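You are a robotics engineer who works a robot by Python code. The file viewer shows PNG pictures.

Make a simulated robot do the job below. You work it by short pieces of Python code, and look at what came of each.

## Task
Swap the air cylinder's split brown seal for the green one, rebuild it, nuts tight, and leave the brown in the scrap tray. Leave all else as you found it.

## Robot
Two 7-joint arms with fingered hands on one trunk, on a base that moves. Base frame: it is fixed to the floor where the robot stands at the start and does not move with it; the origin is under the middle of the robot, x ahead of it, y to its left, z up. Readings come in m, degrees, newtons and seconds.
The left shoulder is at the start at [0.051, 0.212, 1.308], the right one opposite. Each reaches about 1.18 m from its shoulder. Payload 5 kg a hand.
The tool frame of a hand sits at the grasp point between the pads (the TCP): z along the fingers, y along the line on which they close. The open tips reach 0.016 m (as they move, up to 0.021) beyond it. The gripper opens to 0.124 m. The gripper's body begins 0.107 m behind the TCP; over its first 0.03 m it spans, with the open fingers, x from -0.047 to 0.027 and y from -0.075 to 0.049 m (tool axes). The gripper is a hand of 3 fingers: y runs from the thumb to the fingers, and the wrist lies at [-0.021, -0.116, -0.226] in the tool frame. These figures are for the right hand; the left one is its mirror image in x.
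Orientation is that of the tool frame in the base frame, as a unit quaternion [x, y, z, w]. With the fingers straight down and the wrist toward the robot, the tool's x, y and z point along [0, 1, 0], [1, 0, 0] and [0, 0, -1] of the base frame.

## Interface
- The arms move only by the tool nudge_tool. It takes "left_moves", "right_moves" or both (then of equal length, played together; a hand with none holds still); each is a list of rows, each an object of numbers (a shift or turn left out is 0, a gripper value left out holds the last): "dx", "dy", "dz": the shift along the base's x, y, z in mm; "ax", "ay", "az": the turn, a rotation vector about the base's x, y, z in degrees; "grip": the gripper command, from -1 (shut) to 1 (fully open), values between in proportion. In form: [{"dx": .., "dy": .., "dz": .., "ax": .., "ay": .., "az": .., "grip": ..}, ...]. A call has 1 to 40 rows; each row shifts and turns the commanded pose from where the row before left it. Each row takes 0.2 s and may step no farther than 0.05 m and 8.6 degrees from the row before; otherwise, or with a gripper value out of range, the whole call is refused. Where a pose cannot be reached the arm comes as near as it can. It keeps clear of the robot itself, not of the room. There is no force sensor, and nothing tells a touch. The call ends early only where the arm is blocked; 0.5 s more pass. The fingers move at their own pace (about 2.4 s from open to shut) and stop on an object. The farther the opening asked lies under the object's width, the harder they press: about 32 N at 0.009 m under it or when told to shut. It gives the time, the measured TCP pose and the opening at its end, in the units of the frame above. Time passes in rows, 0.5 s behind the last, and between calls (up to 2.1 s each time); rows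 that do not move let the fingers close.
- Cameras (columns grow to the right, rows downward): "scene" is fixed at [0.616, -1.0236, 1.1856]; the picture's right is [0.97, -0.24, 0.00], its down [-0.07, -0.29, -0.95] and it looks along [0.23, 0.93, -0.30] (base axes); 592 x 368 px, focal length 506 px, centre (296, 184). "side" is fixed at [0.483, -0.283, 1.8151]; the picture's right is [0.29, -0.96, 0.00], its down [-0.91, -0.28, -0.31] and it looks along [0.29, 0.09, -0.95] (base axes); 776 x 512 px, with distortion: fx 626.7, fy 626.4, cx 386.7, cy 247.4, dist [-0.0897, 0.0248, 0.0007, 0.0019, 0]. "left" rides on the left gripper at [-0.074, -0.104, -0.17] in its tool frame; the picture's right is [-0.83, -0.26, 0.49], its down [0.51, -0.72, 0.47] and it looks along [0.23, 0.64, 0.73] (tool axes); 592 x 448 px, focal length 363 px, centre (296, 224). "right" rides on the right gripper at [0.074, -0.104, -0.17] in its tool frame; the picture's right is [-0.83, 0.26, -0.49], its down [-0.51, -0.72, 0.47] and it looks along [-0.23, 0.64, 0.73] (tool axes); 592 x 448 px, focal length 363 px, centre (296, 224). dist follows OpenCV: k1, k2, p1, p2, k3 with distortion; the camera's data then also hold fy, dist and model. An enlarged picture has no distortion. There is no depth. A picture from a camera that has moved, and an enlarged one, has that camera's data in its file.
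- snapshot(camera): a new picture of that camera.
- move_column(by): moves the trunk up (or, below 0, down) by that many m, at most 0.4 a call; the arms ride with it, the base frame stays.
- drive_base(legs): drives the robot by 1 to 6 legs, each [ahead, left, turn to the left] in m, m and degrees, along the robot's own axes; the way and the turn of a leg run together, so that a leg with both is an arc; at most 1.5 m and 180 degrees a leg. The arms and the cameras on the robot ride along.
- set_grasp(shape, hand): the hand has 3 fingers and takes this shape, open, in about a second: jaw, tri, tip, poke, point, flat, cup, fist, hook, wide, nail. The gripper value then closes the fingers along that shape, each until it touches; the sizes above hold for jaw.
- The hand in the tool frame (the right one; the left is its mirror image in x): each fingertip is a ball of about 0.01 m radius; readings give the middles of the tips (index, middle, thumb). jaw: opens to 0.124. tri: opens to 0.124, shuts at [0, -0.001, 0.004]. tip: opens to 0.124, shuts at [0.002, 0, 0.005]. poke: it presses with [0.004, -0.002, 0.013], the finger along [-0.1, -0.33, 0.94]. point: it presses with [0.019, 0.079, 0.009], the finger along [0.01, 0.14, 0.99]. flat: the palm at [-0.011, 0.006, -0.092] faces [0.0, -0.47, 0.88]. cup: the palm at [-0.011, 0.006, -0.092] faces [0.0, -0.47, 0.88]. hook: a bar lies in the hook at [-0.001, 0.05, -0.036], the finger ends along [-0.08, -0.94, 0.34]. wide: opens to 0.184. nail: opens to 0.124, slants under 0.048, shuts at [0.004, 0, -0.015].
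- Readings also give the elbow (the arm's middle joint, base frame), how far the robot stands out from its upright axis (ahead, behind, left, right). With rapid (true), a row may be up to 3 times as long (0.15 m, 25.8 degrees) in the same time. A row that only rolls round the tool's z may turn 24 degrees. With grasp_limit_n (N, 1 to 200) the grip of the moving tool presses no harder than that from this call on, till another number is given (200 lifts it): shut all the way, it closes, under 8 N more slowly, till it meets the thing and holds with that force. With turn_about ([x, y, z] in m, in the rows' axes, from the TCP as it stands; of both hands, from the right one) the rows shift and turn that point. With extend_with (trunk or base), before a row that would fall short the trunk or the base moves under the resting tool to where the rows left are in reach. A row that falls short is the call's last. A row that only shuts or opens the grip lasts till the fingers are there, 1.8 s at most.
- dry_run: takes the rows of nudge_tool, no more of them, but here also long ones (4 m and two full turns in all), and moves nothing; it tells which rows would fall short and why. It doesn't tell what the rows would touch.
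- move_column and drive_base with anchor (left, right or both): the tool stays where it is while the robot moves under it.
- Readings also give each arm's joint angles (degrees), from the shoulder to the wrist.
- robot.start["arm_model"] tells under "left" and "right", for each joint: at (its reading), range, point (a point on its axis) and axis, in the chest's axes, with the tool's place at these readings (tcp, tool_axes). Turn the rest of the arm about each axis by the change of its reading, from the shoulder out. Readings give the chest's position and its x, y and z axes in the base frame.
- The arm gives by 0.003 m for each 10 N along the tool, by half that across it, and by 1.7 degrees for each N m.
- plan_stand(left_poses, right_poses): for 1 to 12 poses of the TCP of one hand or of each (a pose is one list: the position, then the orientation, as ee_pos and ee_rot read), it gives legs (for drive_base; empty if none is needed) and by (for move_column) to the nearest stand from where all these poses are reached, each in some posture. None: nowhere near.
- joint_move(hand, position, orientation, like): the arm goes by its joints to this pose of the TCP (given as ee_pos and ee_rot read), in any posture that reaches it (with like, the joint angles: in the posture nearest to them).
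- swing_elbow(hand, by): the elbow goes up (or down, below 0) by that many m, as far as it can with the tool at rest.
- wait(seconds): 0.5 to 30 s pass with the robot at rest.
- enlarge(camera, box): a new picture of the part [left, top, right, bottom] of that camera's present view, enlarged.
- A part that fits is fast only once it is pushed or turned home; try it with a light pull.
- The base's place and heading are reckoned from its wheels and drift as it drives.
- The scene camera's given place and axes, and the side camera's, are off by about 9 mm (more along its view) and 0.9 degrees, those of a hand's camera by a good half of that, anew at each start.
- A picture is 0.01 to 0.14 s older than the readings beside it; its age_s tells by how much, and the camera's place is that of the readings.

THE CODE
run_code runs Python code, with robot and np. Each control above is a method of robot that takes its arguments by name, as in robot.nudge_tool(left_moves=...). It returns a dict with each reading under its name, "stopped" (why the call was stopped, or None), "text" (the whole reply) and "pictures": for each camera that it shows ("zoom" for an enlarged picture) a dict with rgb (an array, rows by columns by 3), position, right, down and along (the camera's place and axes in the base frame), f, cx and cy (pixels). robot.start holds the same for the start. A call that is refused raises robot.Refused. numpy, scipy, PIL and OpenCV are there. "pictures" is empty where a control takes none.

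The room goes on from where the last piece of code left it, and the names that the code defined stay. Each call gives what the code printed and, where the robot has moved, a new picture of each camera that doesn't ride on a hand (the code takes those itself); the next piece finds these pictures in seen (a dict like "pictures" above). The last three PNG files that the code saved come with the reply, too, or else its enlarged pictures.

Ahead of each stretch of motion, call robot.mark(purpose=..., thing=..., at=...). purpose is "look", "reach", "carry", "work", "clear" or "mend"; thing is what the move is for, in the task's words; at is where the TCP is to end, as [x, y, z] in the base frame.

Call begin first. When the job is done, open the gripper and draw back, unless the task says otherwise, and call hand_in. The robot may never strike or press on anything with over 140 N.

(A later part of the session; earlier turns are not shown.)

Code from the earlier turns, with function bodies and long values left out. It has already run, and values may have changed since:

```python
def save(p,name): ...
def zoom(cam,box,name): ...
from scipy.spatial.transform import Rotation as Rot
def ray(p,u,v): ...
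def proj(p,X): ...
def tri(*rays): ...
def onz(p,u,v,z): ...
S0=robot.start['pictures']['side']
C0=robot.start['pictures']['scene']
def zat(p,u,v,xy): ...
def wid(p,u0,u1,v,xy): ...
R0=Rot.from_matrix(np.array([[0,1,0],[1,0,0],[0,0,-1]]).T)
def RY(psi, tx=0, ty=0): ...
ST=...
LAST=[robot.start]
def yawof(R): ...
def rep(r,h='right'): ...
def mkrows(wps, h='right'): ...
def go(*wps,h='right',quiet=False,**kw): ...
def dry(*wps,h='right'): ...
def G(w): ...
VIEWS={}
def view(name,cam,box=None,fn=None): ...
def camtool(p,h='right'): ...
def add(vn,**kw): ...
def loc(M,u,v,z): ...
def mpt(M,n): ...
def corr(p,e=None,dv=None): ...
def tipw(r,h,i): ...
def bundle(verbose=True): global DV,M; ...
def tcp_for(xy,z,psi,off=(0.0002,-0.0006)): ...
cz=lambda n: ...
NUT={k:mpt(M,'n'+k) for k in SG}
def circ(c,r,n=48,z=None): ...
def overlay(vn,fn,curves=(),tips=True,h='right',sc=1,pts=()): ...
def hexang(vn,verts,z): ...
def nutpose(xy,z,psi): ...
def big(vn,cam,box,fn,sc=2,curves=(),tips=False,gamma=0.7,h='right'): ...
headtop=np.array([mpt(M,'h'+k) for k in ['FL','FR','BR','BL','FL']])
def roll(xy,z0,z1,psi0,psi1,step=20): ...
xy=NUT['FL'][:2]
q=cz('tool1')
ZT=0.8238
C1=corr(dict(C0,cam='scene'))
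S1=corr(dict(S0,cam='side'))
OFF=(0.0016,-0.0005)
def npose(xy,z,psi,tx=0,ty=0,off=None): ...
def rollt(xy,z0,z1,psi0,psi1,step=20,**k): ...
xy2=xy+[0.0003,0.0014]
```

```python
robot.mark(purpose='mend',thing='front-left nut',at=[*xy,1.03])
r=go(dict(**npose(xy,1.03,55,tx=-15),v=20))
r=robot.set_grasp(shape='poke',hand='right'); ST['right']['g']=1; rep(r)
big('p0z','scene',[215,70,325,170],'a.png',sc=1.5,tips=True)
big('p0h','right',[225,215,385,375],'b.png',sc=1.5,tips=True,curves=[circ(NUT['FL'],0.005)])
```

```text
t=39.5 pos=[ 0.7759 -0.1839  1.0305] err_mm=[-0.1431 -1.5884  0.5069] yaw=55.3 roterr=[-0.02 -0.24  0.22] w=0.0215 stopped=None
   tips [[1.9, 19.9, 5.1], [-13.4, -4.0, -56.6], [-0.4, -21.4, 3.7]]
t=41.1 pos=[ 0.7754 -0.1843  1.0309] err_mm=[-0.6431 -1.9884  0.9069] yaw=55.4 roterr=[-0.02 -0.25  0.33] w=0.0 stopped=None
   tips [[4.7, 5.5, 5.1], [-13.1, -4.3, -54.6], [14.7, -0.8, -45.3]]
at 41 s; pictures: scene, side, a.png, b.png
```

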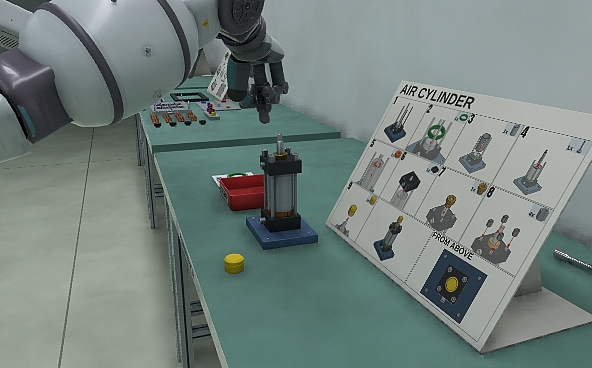

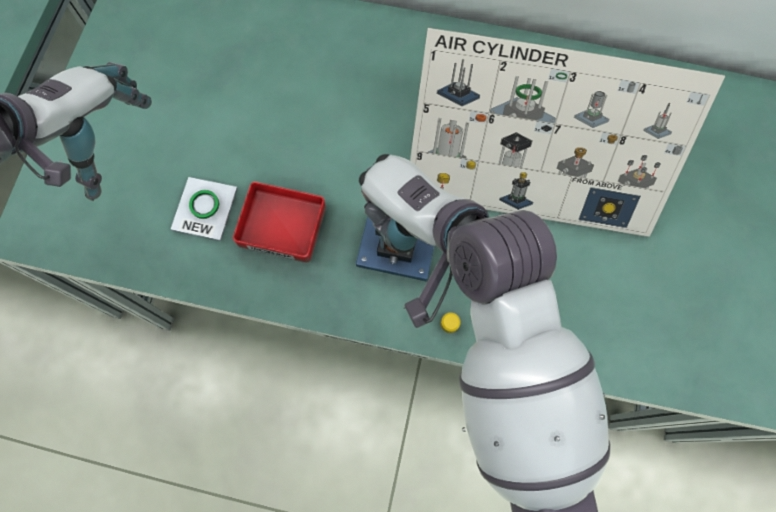

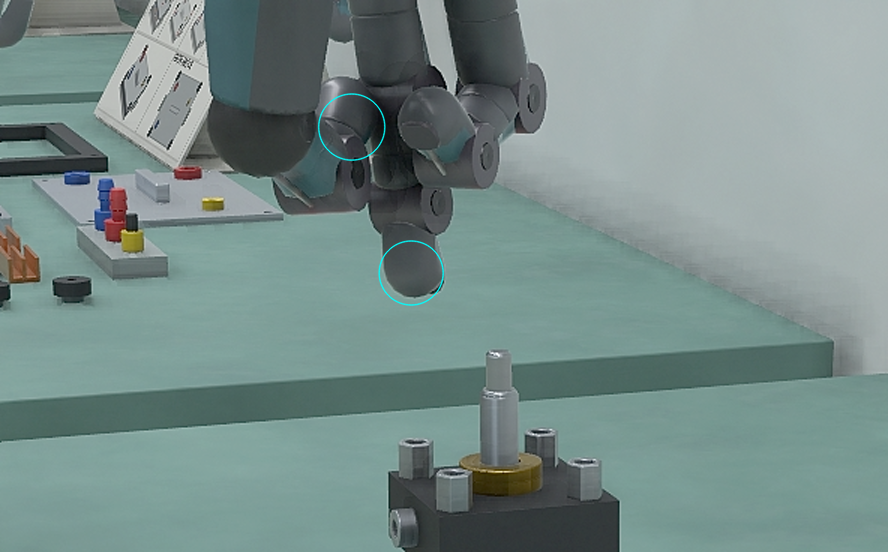

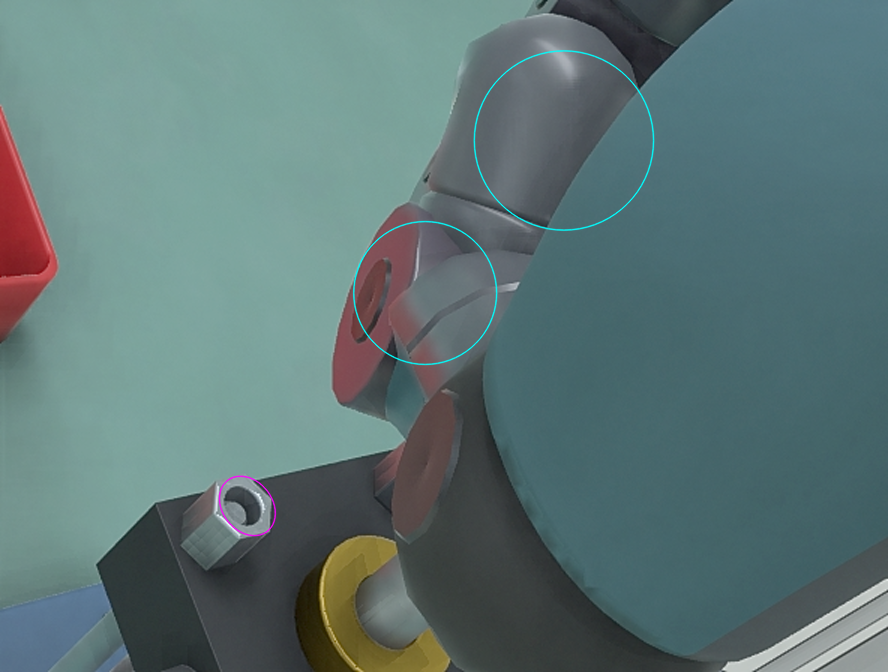

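```python
TB=np.array([0.0045,0.005,0.0045])
def fpose(xy,z,psi,tx=-15,ty=0):
    R=RY(psi,tx,ty); return dict(p=np.r_[xy,z]-R.apply(TB),R=R)
def rollf(xy,z0,z1,psi0,psi1,step=8.4,**k):
    n=int(np.ceil(abs(psi1-psi0)/step-1e-6))
    return [dict(**fpose(xy,z0+(z1-z0)*(i+1)/n,psi0+(psi1-psi0)*(i+1)/n,**k),w=25.5) for i in range(n)]
robot.mark(purpose='reach',thing='front-left nut',at=list(NUT['FL']))
r=go(dict(**fpose(xy,1.0,75),n=3),dict(**fpose(xy,0.9855,75),n=2))
big('p1z','scene',[243,122,303,166],'a.png',sc=1.5,tips=True)
big('p1s','side',[362,200,412,240],'b.png',sc=1,tips=True,curves=[circ(NUT['FL'],0.005)])
print(tipw(r,'right',0))
```

```text
t=42.6 pos=[ 0.7768 -0.1875  0.9894] err_mm=[-1.0445  0.3962  0.8474] yaw=75.2 roterr=[ 0.27 -0.17  0.15] w=0.0 stopped=None
   tips [[5.5, 1.5, 4.6], [-12.5, -5.3, -57.1], [7.4, -4.8, -50.9]]
[ 0.7722 -0.1835  0.9854]
at 43 s; pictures: scene, side, a.png, b.png
```

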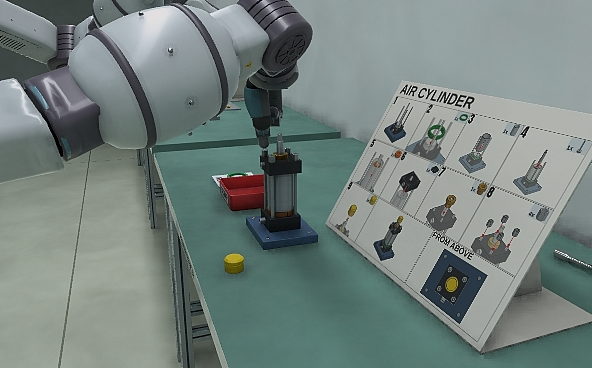

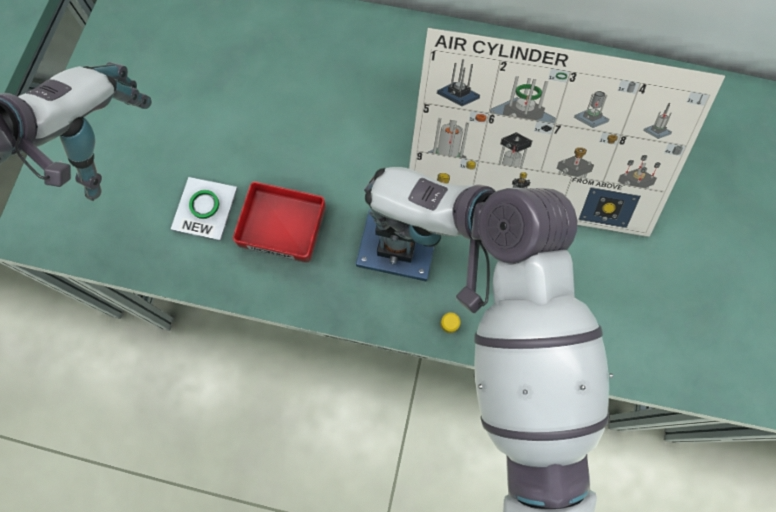

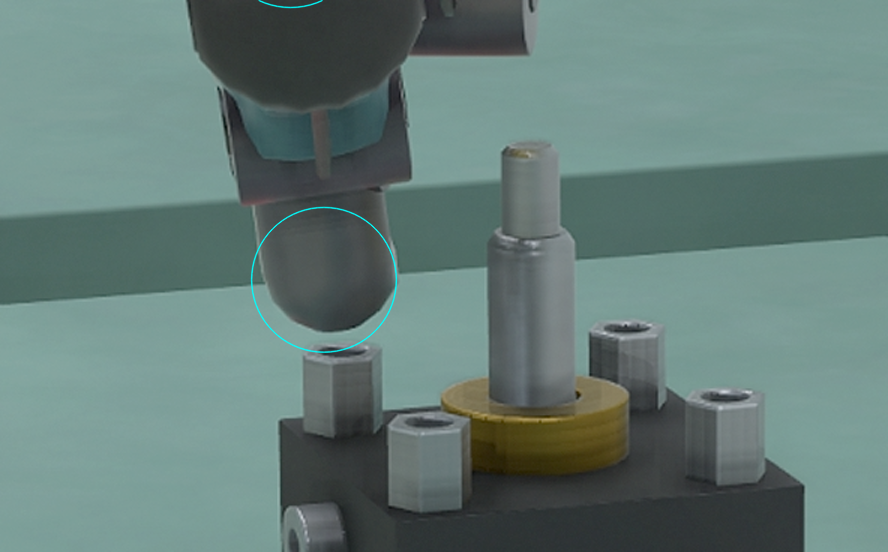

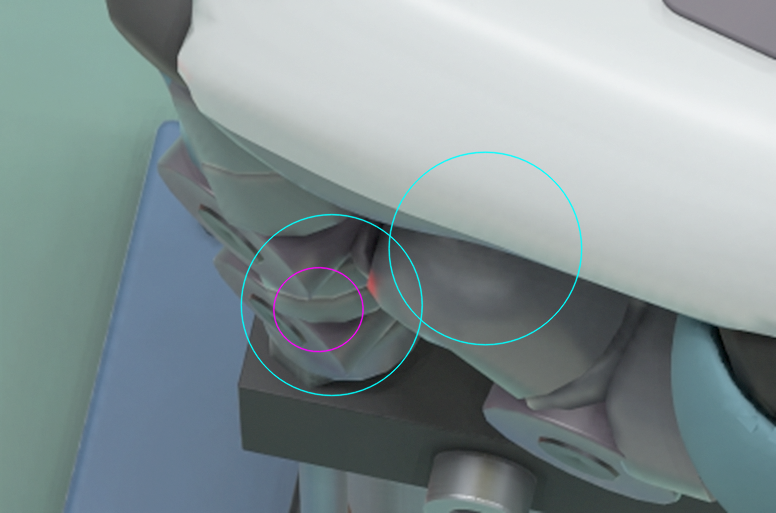

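```python
TB=np.array([0.0053,0.0013,0.004])
xy3=xy+[0.0007,0.0]
robot.mark(purpose='work',thing='front-left nut',at=list(NUT['FL']))
r=go(dict(**fpose(xy3,0.9835,75)),dict(**fpose(xy3,0.967,75),n=3))
big('p2z','scene',[243,122,303,166],'a.png',sc=1.5,tips=True)
big('p2s','side',[362,200,412,240],'b.png',sc=1,tips=True,curves=[circ(NUT['FL'],0.005)])
print(tipw(r,'right',0))
```

```text
t=43.9 pos=[ 0.7795 -0.184   0.9832] err_mm=[-0.7757  0.5261 12.6728] yaw=75.0 roterr=[ 0.36 -0.49 -0.13] w=0.0 stopped=None
   tips [[4.0, 2.1, 3.5], [-12.5, -5.3, -57.1], [7.4, -4.8, -50.9]]
[ 0.7764 -0.1801  0.9804]
at 44 s; pictures: scene, side, a.png, b.png
```

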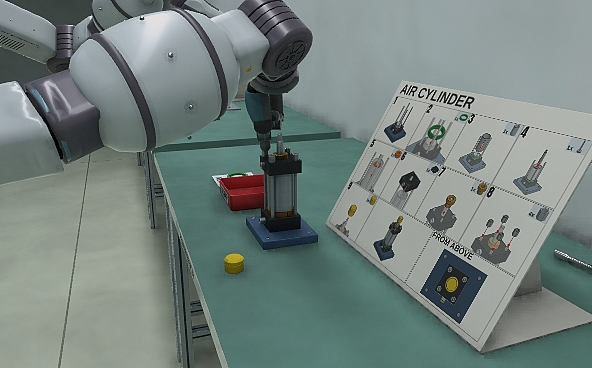

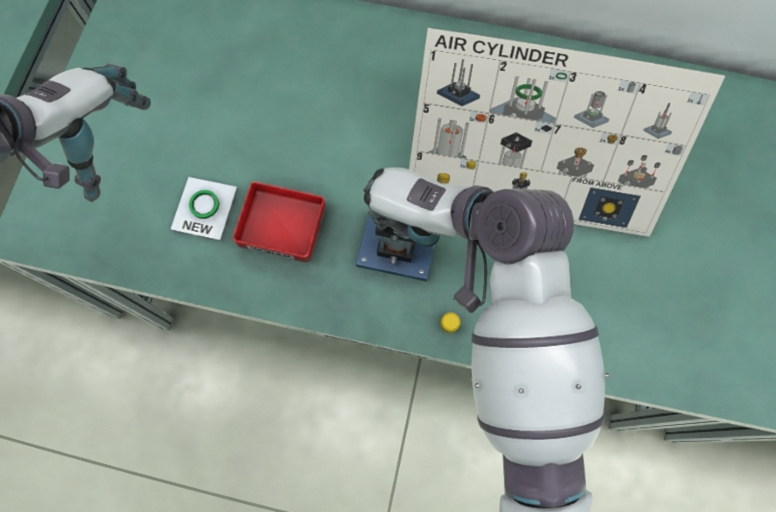

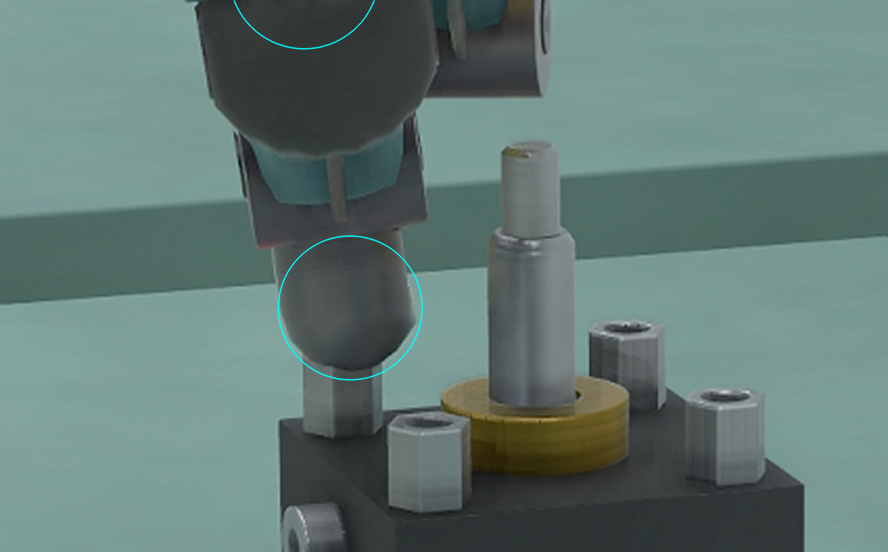

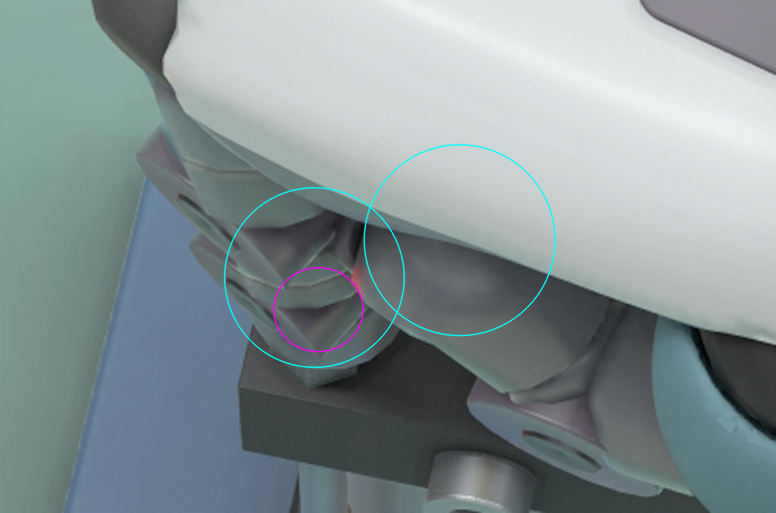

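```python
r=go(*rollf(xy,0.967,0.965,75,115,13.4),rapid=True)
big('p3z','scene',[243,122,303,166],'a.png',sc=1.5,tips=True)
big('p3s','side',[362,200,412,240],'b.png',sc=1,tips=True,curves=[circ(NUT['FL'],0.005)])
print(tipw(r,'right',0))
```

```text
t=45.0 pos=[ 0.7823 -0.1801  0.9828] err_mm=[ 1.4791  0.6779 14.2728] yaw=115.1 roterr=[ 0.87 -0.41 -0.14] w=0.0 stopped=None
   tips [[5.4, 0.1, 4.2], [-12.5, -5.3, -57.1], [7.7, -4.4, -51.1]]
[ 0.7769 -0.1812  0.9787]
at 45 s; pictures: scene, side, a.png, b.png
```

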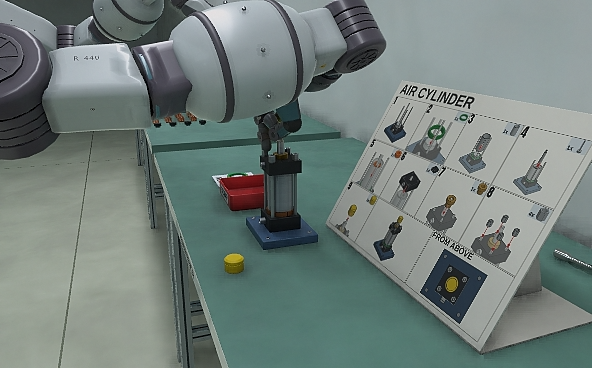

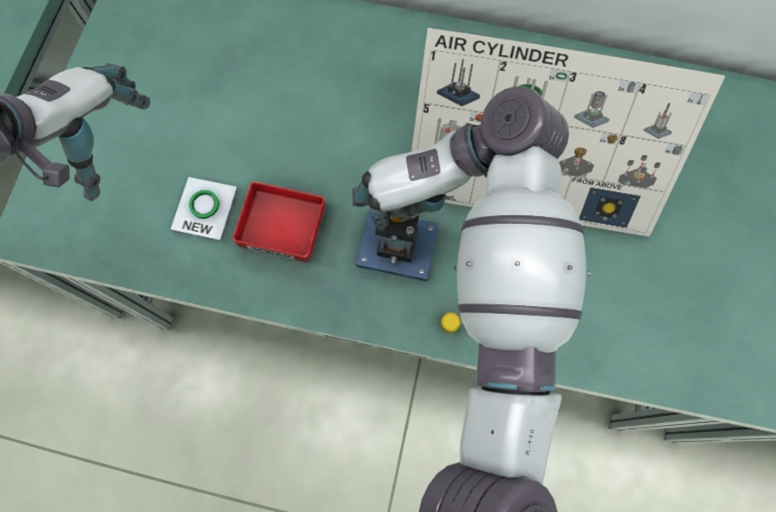

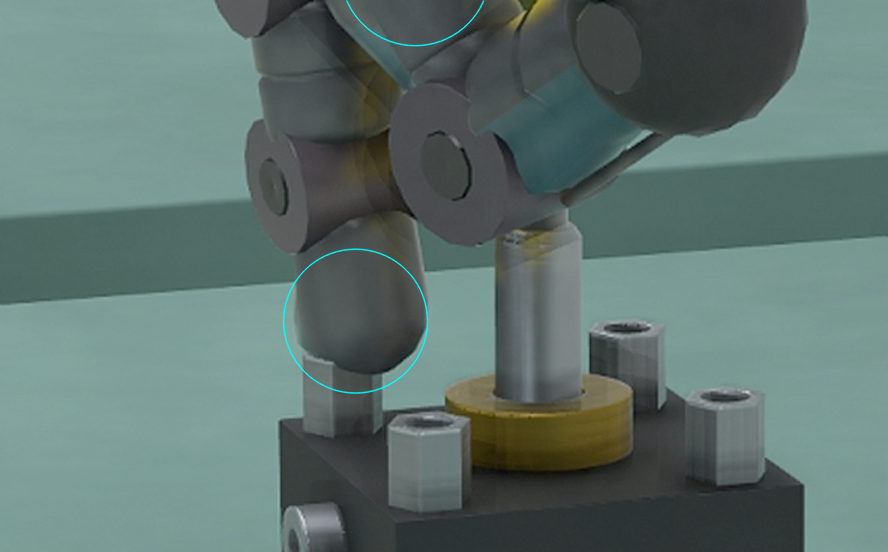

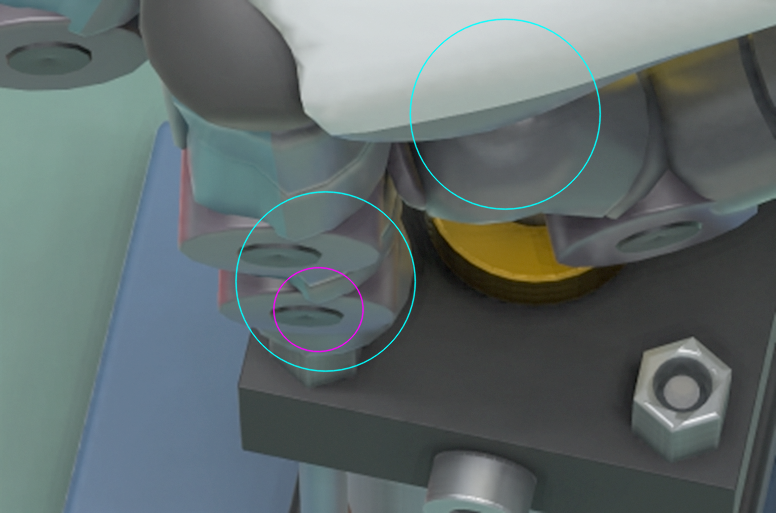

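```python
def RT(psi,tx=0,ty=0):
    return Rot.from_euler('z',psi,degrees=True)*R0*Rot.from_euler('x',tx,degrees=True)*Rot.from_euler('y',ty,degrees=True)
PB=np.array([0.0014,-0.0005,0.004])   # middle between the two balls in the tip pinch
def ppose(xy,z,psi,tx=0,ty=0):
    R=RT(psi,tx,ty); return dict(p=np.r_[xy,z]-R.apply(PB),R=R)
def rollp(xy,z0,z1,psi0,psi1,step=8.4,**k):
    n=int(np.ceil(abs(psi1-psi0)/step-1e-6))
    return [dict(**ppose(xy,z0+(z1-z0)*(i+1)/n,psi0+(psi1-psi0)*(i+1)/n,**k),w=25.5) for i in range(n)]
robot.mark(purpose='mend',thing='front-left nut',at=[*xy,1.04])
r=go(dict(d=[0,0,0.03],v=12))
hov=ppose(xy+[-0.02,0.015],1.04,32,-4,-55)
dry(hov,ppose(xy,0.973,32,-4,-55),*rollp(xy,0.973,0.973,32,85,15,tx=-4,ty=-55))
```

```text
t=46.5 pos=[ 0.7799 -0.1791  1.0004] err_mm=[-0.9209  1.6779  1.8728] yaw=114.9 roterr=[-0.02 -0.14 -0.08] w=0.0 stopped=None
   tips [[5.6, 0.5, 4.0], [-12.5, -5.3, -57.1], [7.7, -4.4, -51.1]]
every row is in reach
right fingertips at the last pose, as now bent (base frame): [[0.772, -0.179, 0.971], [0.732, -0.185, 1.02], [0.726, -0.182, 0.999]]
at 47 s; pictures: scene, side
```

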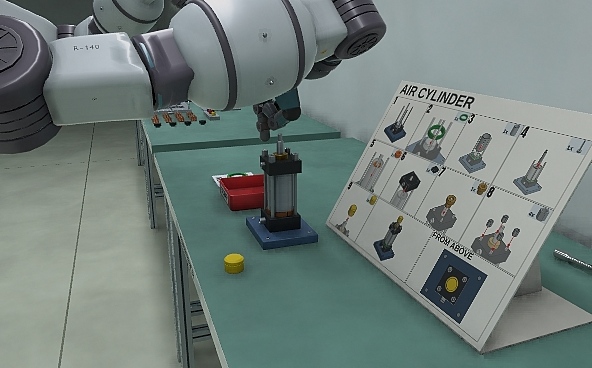

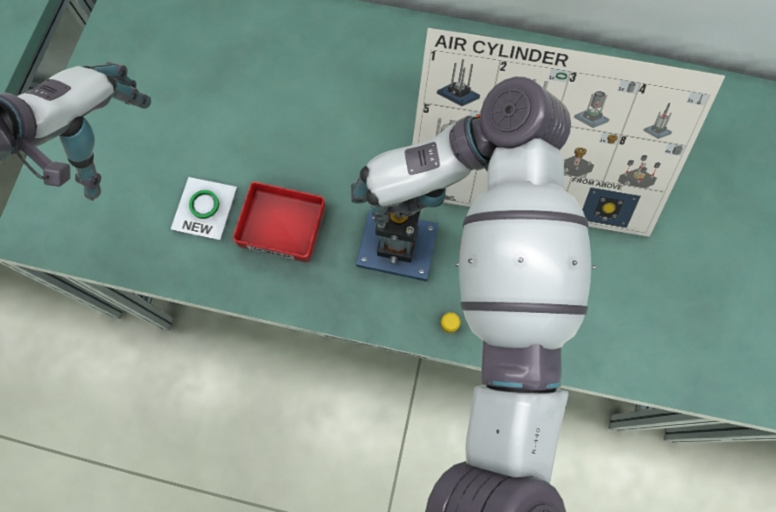

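```python
robot.mark(purpose='reach',thing='front-left nut',at=list(NUT['FL']))
r=go(dict(d=[-0.01,0.005,0.035],n=2),hov)
r=robot.set_grasp(shape='tip',hand='right'); ST['right']['g']=1
r=go(dict(**ppose(xy+[-0.008,0.01],1.0,32,-4,-55),g=G(0.02),n=9),dict(**ppose(xy,0.9745,32,-4,-55),n=3))
big('q1z','scene',[243,128,303,172],'a.png',sc=1.5,tips=True,curves=[headtop])
big('q1h','right',[255,245,355,345],'b.png',sc=1.5,tips=True,curves=[circ(NUT['FL'],0.005)])
big('q1s','side',[362,200,412,240],'c.png',sc=1,tips=True,curves=[circ(NUT['FL'],0.005)])
print(tipw(r,'right',0),tipw(r,'right',2))
```

```text
t=50.0 pos=[ 0.7531 -0.1635  1.0452] err_mm=[-0.8579  0.2066  1.7324] yaw=32.2 roterr=[ 0.18 -0.13  0.24] w=0.0 stopped=None
   tips [[5.6, 0.5, 4.0], [-12.5, -5.3, -57.1], [7.7, -4.4, -51.1]]
t=54.3 pos=[ 0.7731 -0.1793  0.9777] err_mm=[-0.8579 -0.5934 -0.2676] yaw=32.0 roterr=[-0.02 -0.18  0.02] w=0.0206 stopped=None
   tips [[2.0, 18.7, 5.6], [-12.8, -3.8, -56.6], [0.2, -21.2, 3.1]]
[ 0.791  -0.1721  0.9742] [ 0.7566 -0.1925  0.9742]
at 54 s; pictures: scene, side, a.png, b.png, c.png
```

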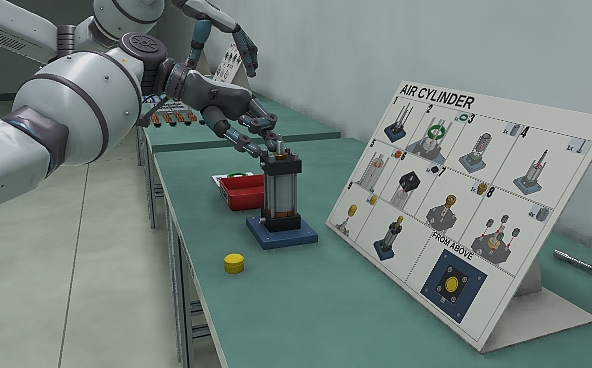

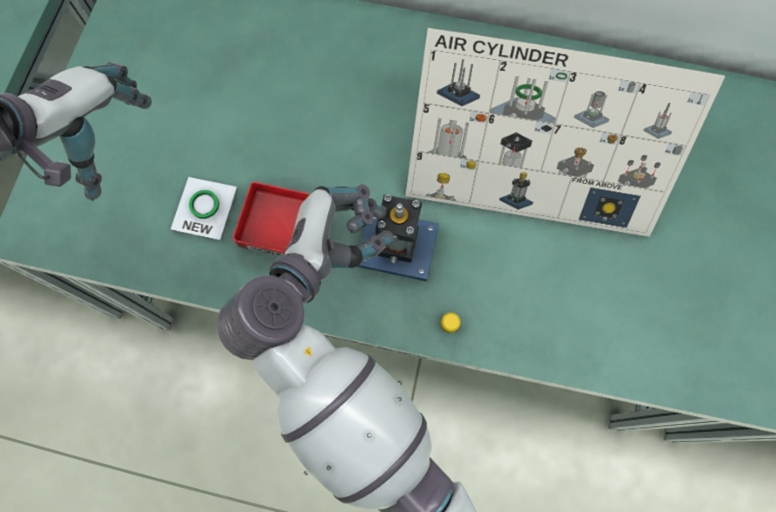

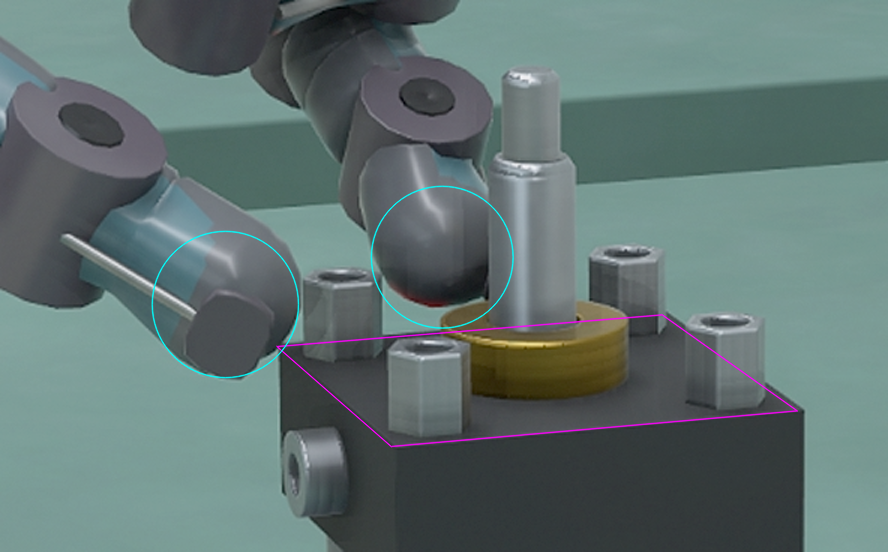

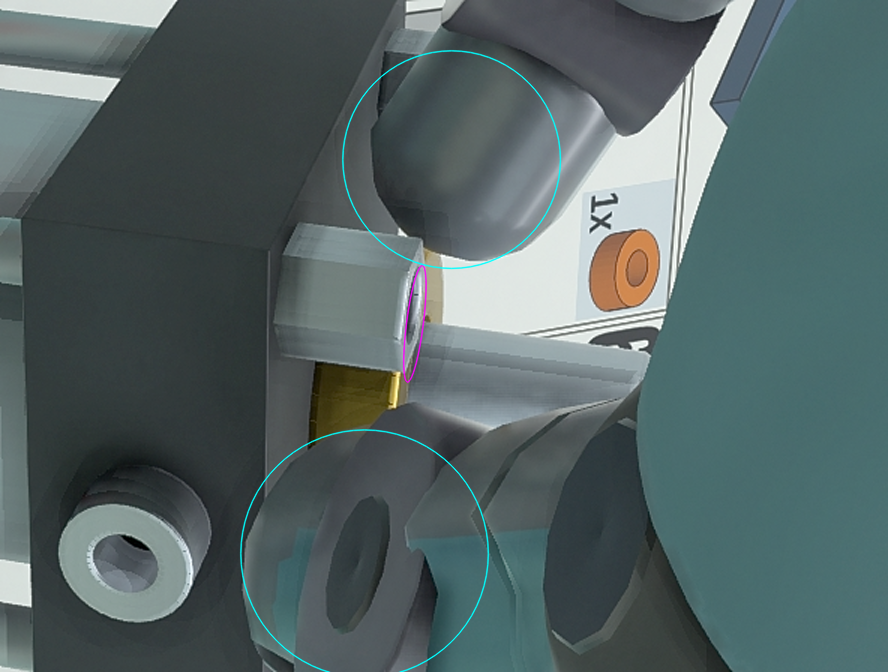

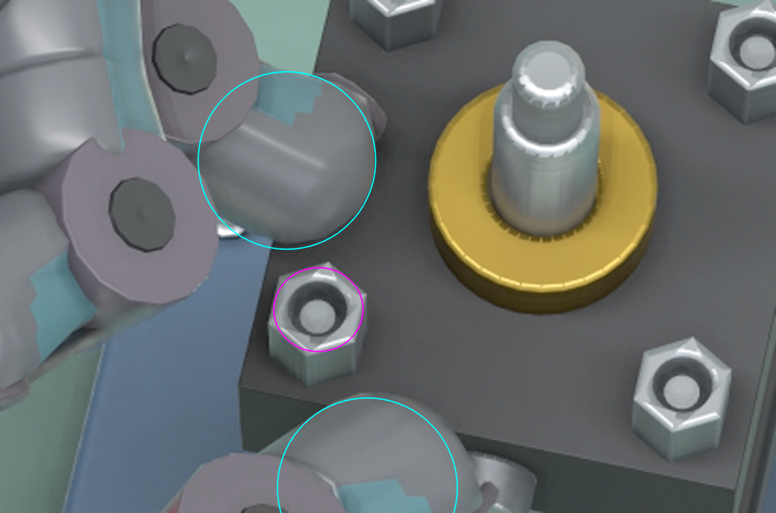

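```python
robot.mark(purpose='work',thing='front-left nut',at=list(NUT['FL']))
xy2=xy+[0.0002,0.0015]
r=go(dict(**ppose(xy2,0.971,32,-4,-55),n=2),dict(g=-1),*rollp(xy2,0.971,0.9715,32,68,12,tx=-4,ty=-55),rapid=True)
big('q2z','scene',[243,128,303,172],'a.png',sc=1.5,tips=True,curves=[headtop])
big('q2h','right',[255,245,355,345],'b.png',sc=1.5,tips=True,curves=[circ(NUT['FL'],0.005)])
big('q2s','side',[362,200,412,240],'c.png',sc=1,tips=True,curves=[circ(NUT['FL'],0.005)])
print(tipw(r,'right',0),tipw(r,'right',2))
```

```text
t=56.8 pos=[ 0.77   -0.1781  0.9804] err_mm=[-3.0527  0.1749  5.4324] yaw=68.2 roterr=[-0.06 -0.37  0.13] w=0.0023 stopped=None
   tips [[2.9, 11.1, 5.4], [-12.8, -3.8, -56.6], [-2.2, -5.4, 0.9]]
[ 0.7769 -0.1685  0.9757] [ 0.7698 -0.1839  0.9813]
at 57 s; pictures: scene, side, a.png, b.png, c.png
```

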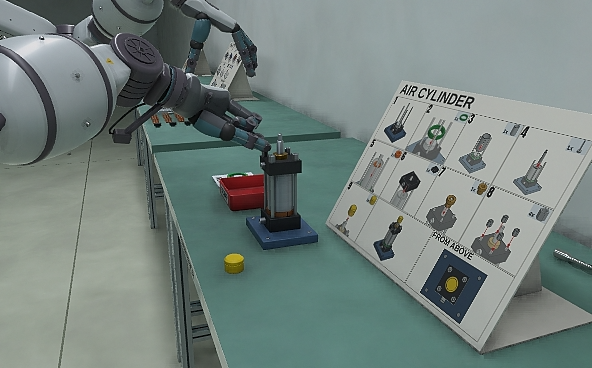

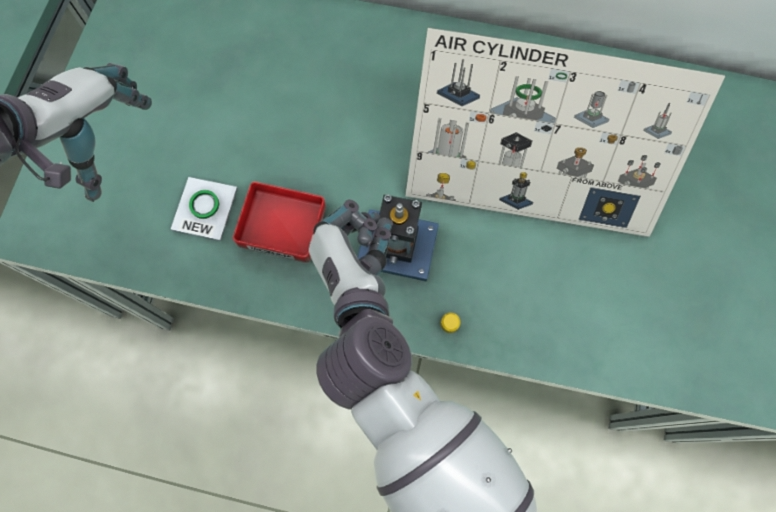

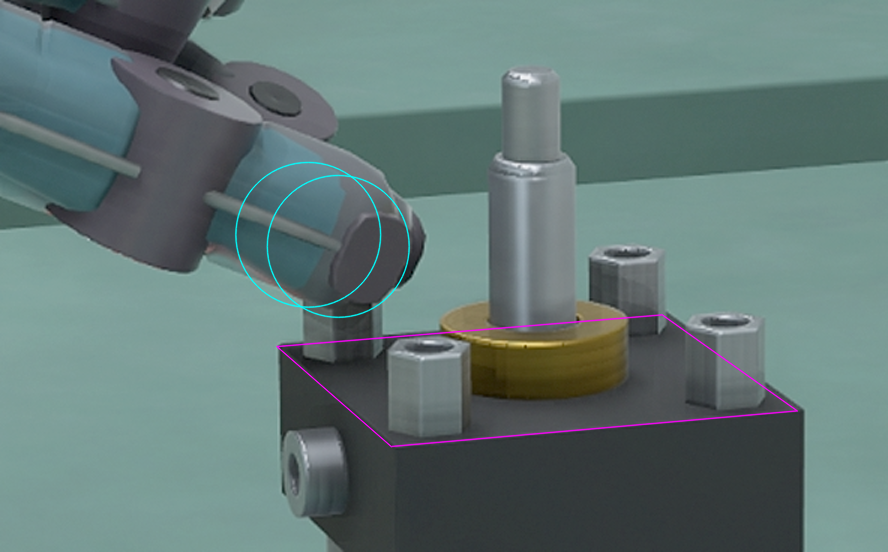

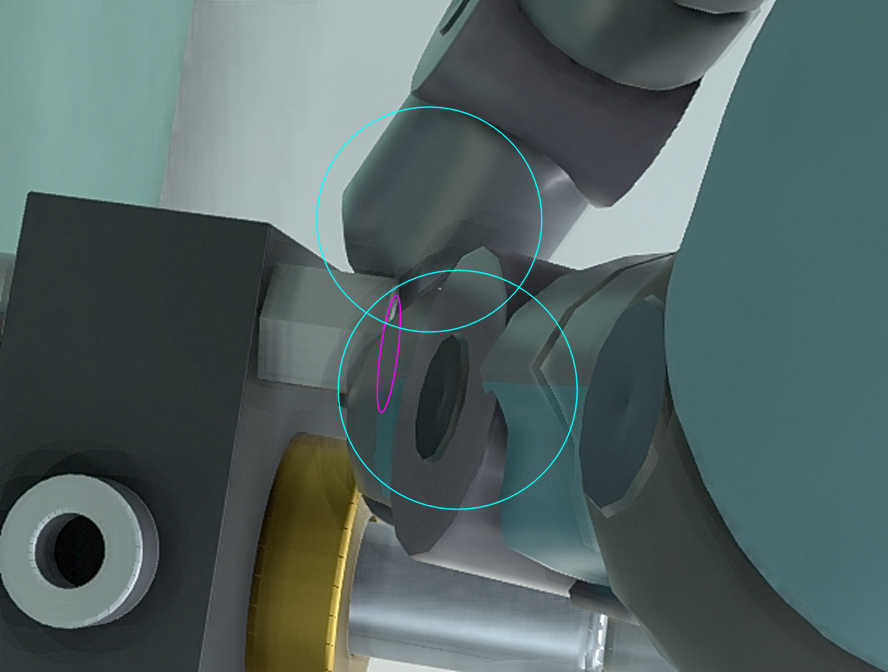

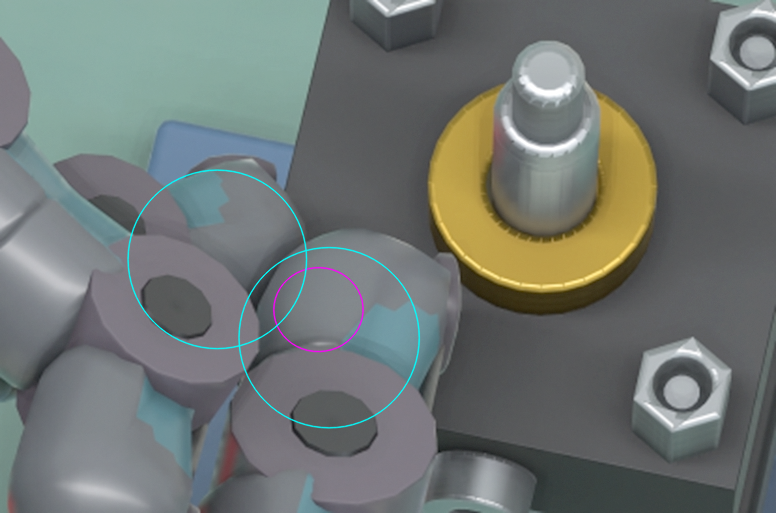

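```python
robot.mark(purpose='clear',thing='front-left nut',at=[0.765,-0.175,0.995])
r=go(dict(g=G(0.022),d=[0,0,0.006],n=2),dict(d=[-0.008,0.003,0.012],n=2))
robot.mark(purpose='look',thing='tool behind the board',at=[0.88,0.13,1.06])
dry(dict(p=[0.88,0.13,1.06],R=RY(-70)),h='left')
r=go(dict(p=[0.88,0.13,1.06],R=RY(-70)),h='left')
p=view('L1','left',None,'a.png')
print(proj(corr(p),[[1.207,-0.407,0.832],[1.24,-0.58,0.835]]))
```

```text
t=58.1 pos=[ 0.7652 -0.1757  0.9948] err_mm=[ 0.1473 -0.4251  1.8324] yaw=68.1 roterr=[-0.01 -0.12  0.14] w=0.0233 stopped=None
   tips [[2.3, 21.0, 4.9], [-12.8, -3.8, -56.6], [-0.1, -22.9, 4.7]]
every row is in reach
left fingertips at the last pose, as now bent (base frame): [[0.896, 0.061, 1.057], [0.92, 0.069, 1.056], [0.856, 0.198, 1.059]]
t=60.5 pos=[0.8806 0.1302 1.0611] err_mm=[0.6 0.2 1.1] yaw=-70.1 roterr=[-0.11 -0.02 -0.08] w=0.1235 stopped=None
   tips [[-9.2, 70.3, 4.3], [16.1, 70.5, 4.8], [0.0, -71.1, 2.2]]
[[224.5147 118.5029]
 [223.2328  73.74  ]]
at 61 s; pictures: scene, side, a.png
```

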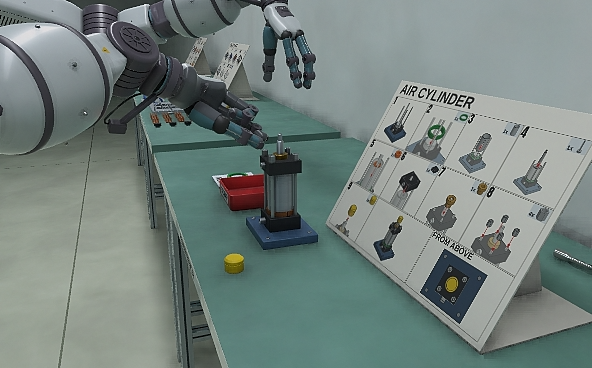

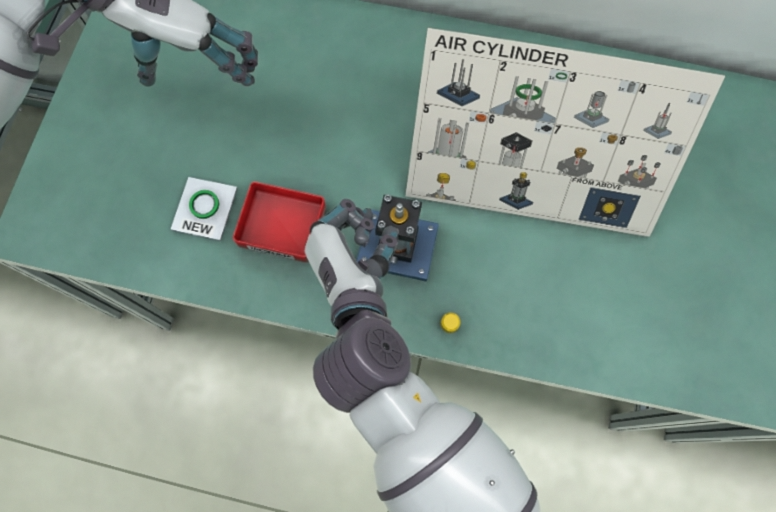

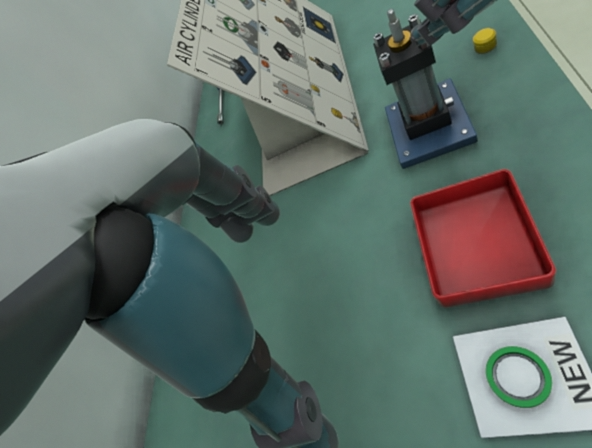

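```python
big('L1z','left',[195,80,250,130],'a.png',sc=2)
big('L1y','left',[205,108,237,132],'b.png',sc=1.5)
q=cz('L1y'); print(q['f'],q['position'])
```

```text
5808.9 [0.7747 0.2031 1.2296]
at 61 s; pictures: a.png, b.png
```

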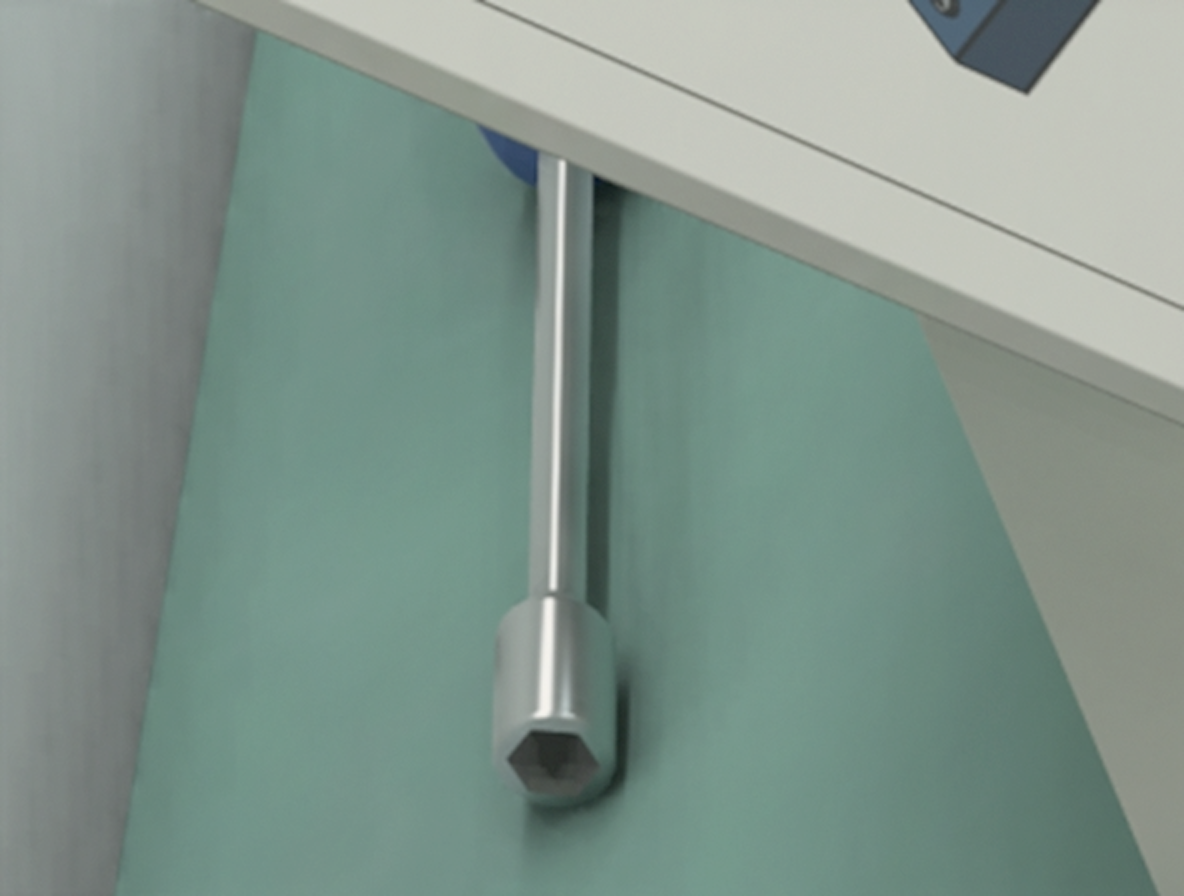

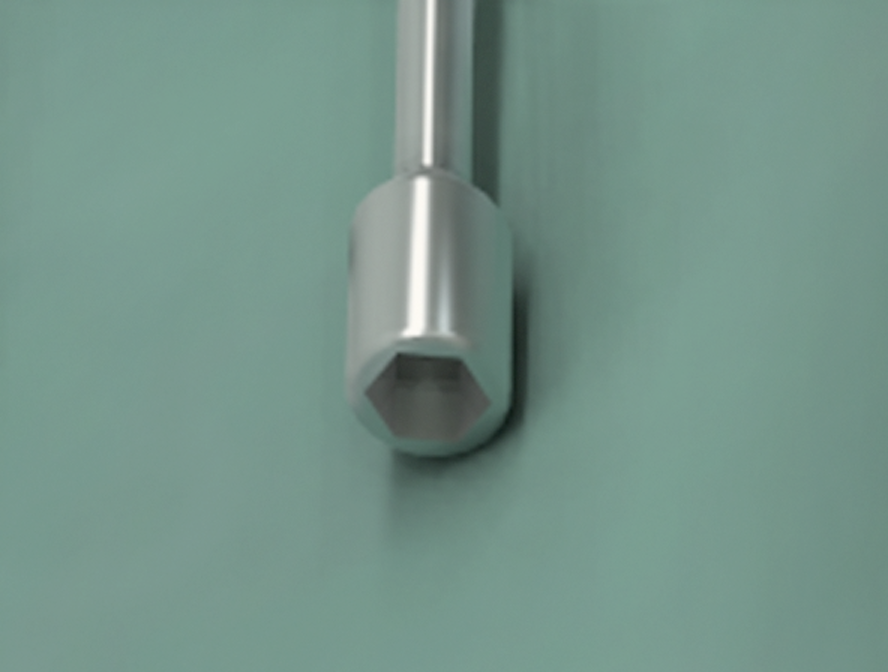

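```python
def intool(X,r,h='right'): return Rot.from_quat(r[h+'_ee_rot']).inv().apply(X-np.array(r[h+'_ee_pos']))
Xi,e=tri(ray(cz('q1s'),292,157),ray(cz('q1z'),437/1.5,240/1.5),ray(cz('q1h'),478/1.5,158/1.5)); print('index',Xi,e,intool(Xi,VIEWS['q1s']['r'])*1000)
Xt,e=tri(ray(cz('q1s'),376,492),ray(cz('q1z'),222/1.5,303/1.5),ray(cz('q1h'),374/1.5,560/1.5)); print('thumb',Xt,e,intool(Xt,VIEWS['q1s']['r'])*1000)
Xs,e=tri(ray(cz('L1y'),429/1.5,396/1.5),ray(cz('tool1'),487/1.5,197/1.5)); print('socket mouth',Xs,e)
print('shaft',onz(cz('L1z'),555/2,595/2,0.833),onz(cz('L1z'),566/2,160/2,0.837))
print('wall',onz(cz('L1z'),258/2,35/2,ZT),onz(cz('L1z'),118/2,890/2,ZT))
for nm,R in [('down0',RY(13)),('down90',RY(103)),('down-77',RY(-77))]:
    r=robot.plan_stand(right_poses=[[1.245,-0.60,0.84,*R.as_quat().tolist()]]); print(nm,r['text'])
```

```text
index [ 0.7907 -0.1723  0.9767] [0.7, 0.3, 0.7] [ 0.0318 18.5014  4.1252]
thumb [ 0.7563 -0.1933  0.9748] [0.4, 0.3, 0.5] [ -0.6222 -21.8664   3.1777]
socket mouth [ 1.2158 -0.3996  0.8297] [2.8, 2.8]
shaft [ 1.2223 -0.4309  0.833 ] [ 1.2333 -0.5163  0.837 ]
wall [ 1.3205 -0.6113  0.8238] [ 1.3027 -0.4261  0.8238]
down0 legs: [[0.45, -0.15, 0.0]]
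by: 0.0
down90 legs: [[0.6, -0.225, 0.0]]
by: 0.0
down-77 legs: [[0.45, 0.0, 0.0]]
by: -0.1
at 61 s; pictures: scene, side
```

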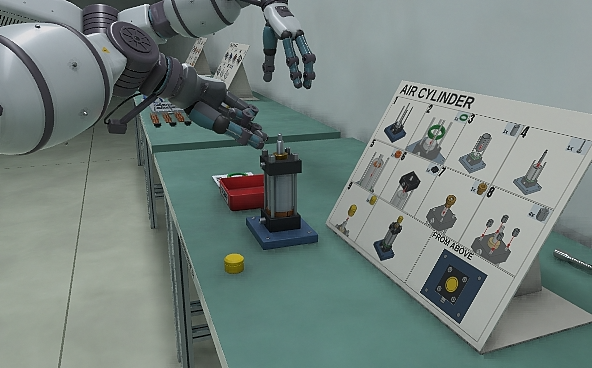

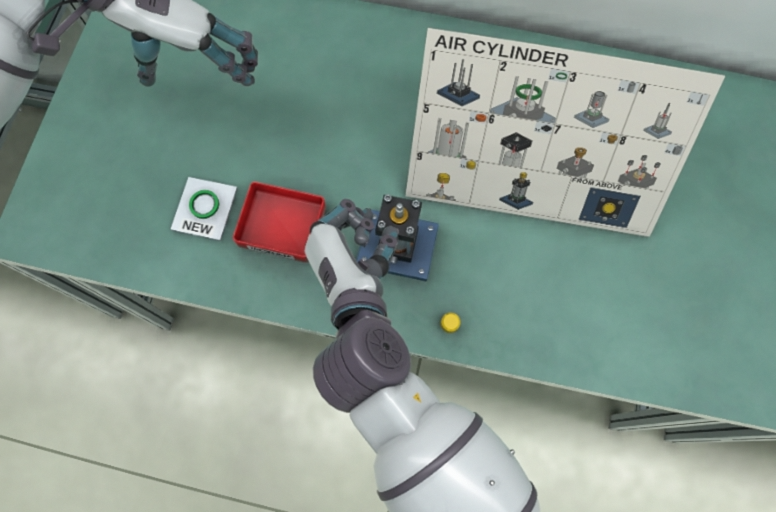

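```python
PB=np.array([0.0002,-0.001,0.0035])
K=dict(tx=-6,ty=-80)
robot.mark(purpose='reach',thing='front-left nut',at=list(NUT['FL']))
wp=[dict(**ppose(xy+[-0.002,0.01],0.995,14,**K)),dict(**ppose(xy,0.973,14,**K),g=G(0.019),n=3)]
dry(*wp,*rollp(xy,0.973,0.973,14,60,15,**K))
r=go(*wp)
def look3(n,c=None):
    c=NUT['FL'] if c is None else c
    big(n+'z','scene',[243,128,303,172],'a.png',sc=1.5,tips=True,curves=[headtop])
    big(n+'h','right',[255,245,355,345],'b.png',sc=1.5,tips=True,curves=[circ(c,0.005)])
    big(n+'s','side',[362,195,422,240],'c.png',sc=1,tips=True,curves=[circ(c,0.005)])
    print(tipw(LAST[0],'right',0),tipw(LAST[0],'right',2))
look3('q3')
```

```text
every row is in reach
right fingertips at the last pose, as now bent (base frame): [[0.786, -0.164, 0.975], [0.722, -0.158, 0.998], [0.764, -0.2, 0.973]]
t=63.1 pos=[ 0.7746 -0.1769  0.9754] err_mm=[-0.5072  0.5104  1.4951] yaw=14.2 roterr=[ 0.03 -0.12  0.24] w=0.0172 stopped=None
   tips [[0.8, 18.7, 5.1], [-13.2, -3.8, -56.4], [0.0, -19.8, 3.4]]
[ 0.794  -0.177   0.9757] [ 0.7564 -0.185   0.9727]
at 63 s; pictures: scene, side, a.png, b.png, c.png
```

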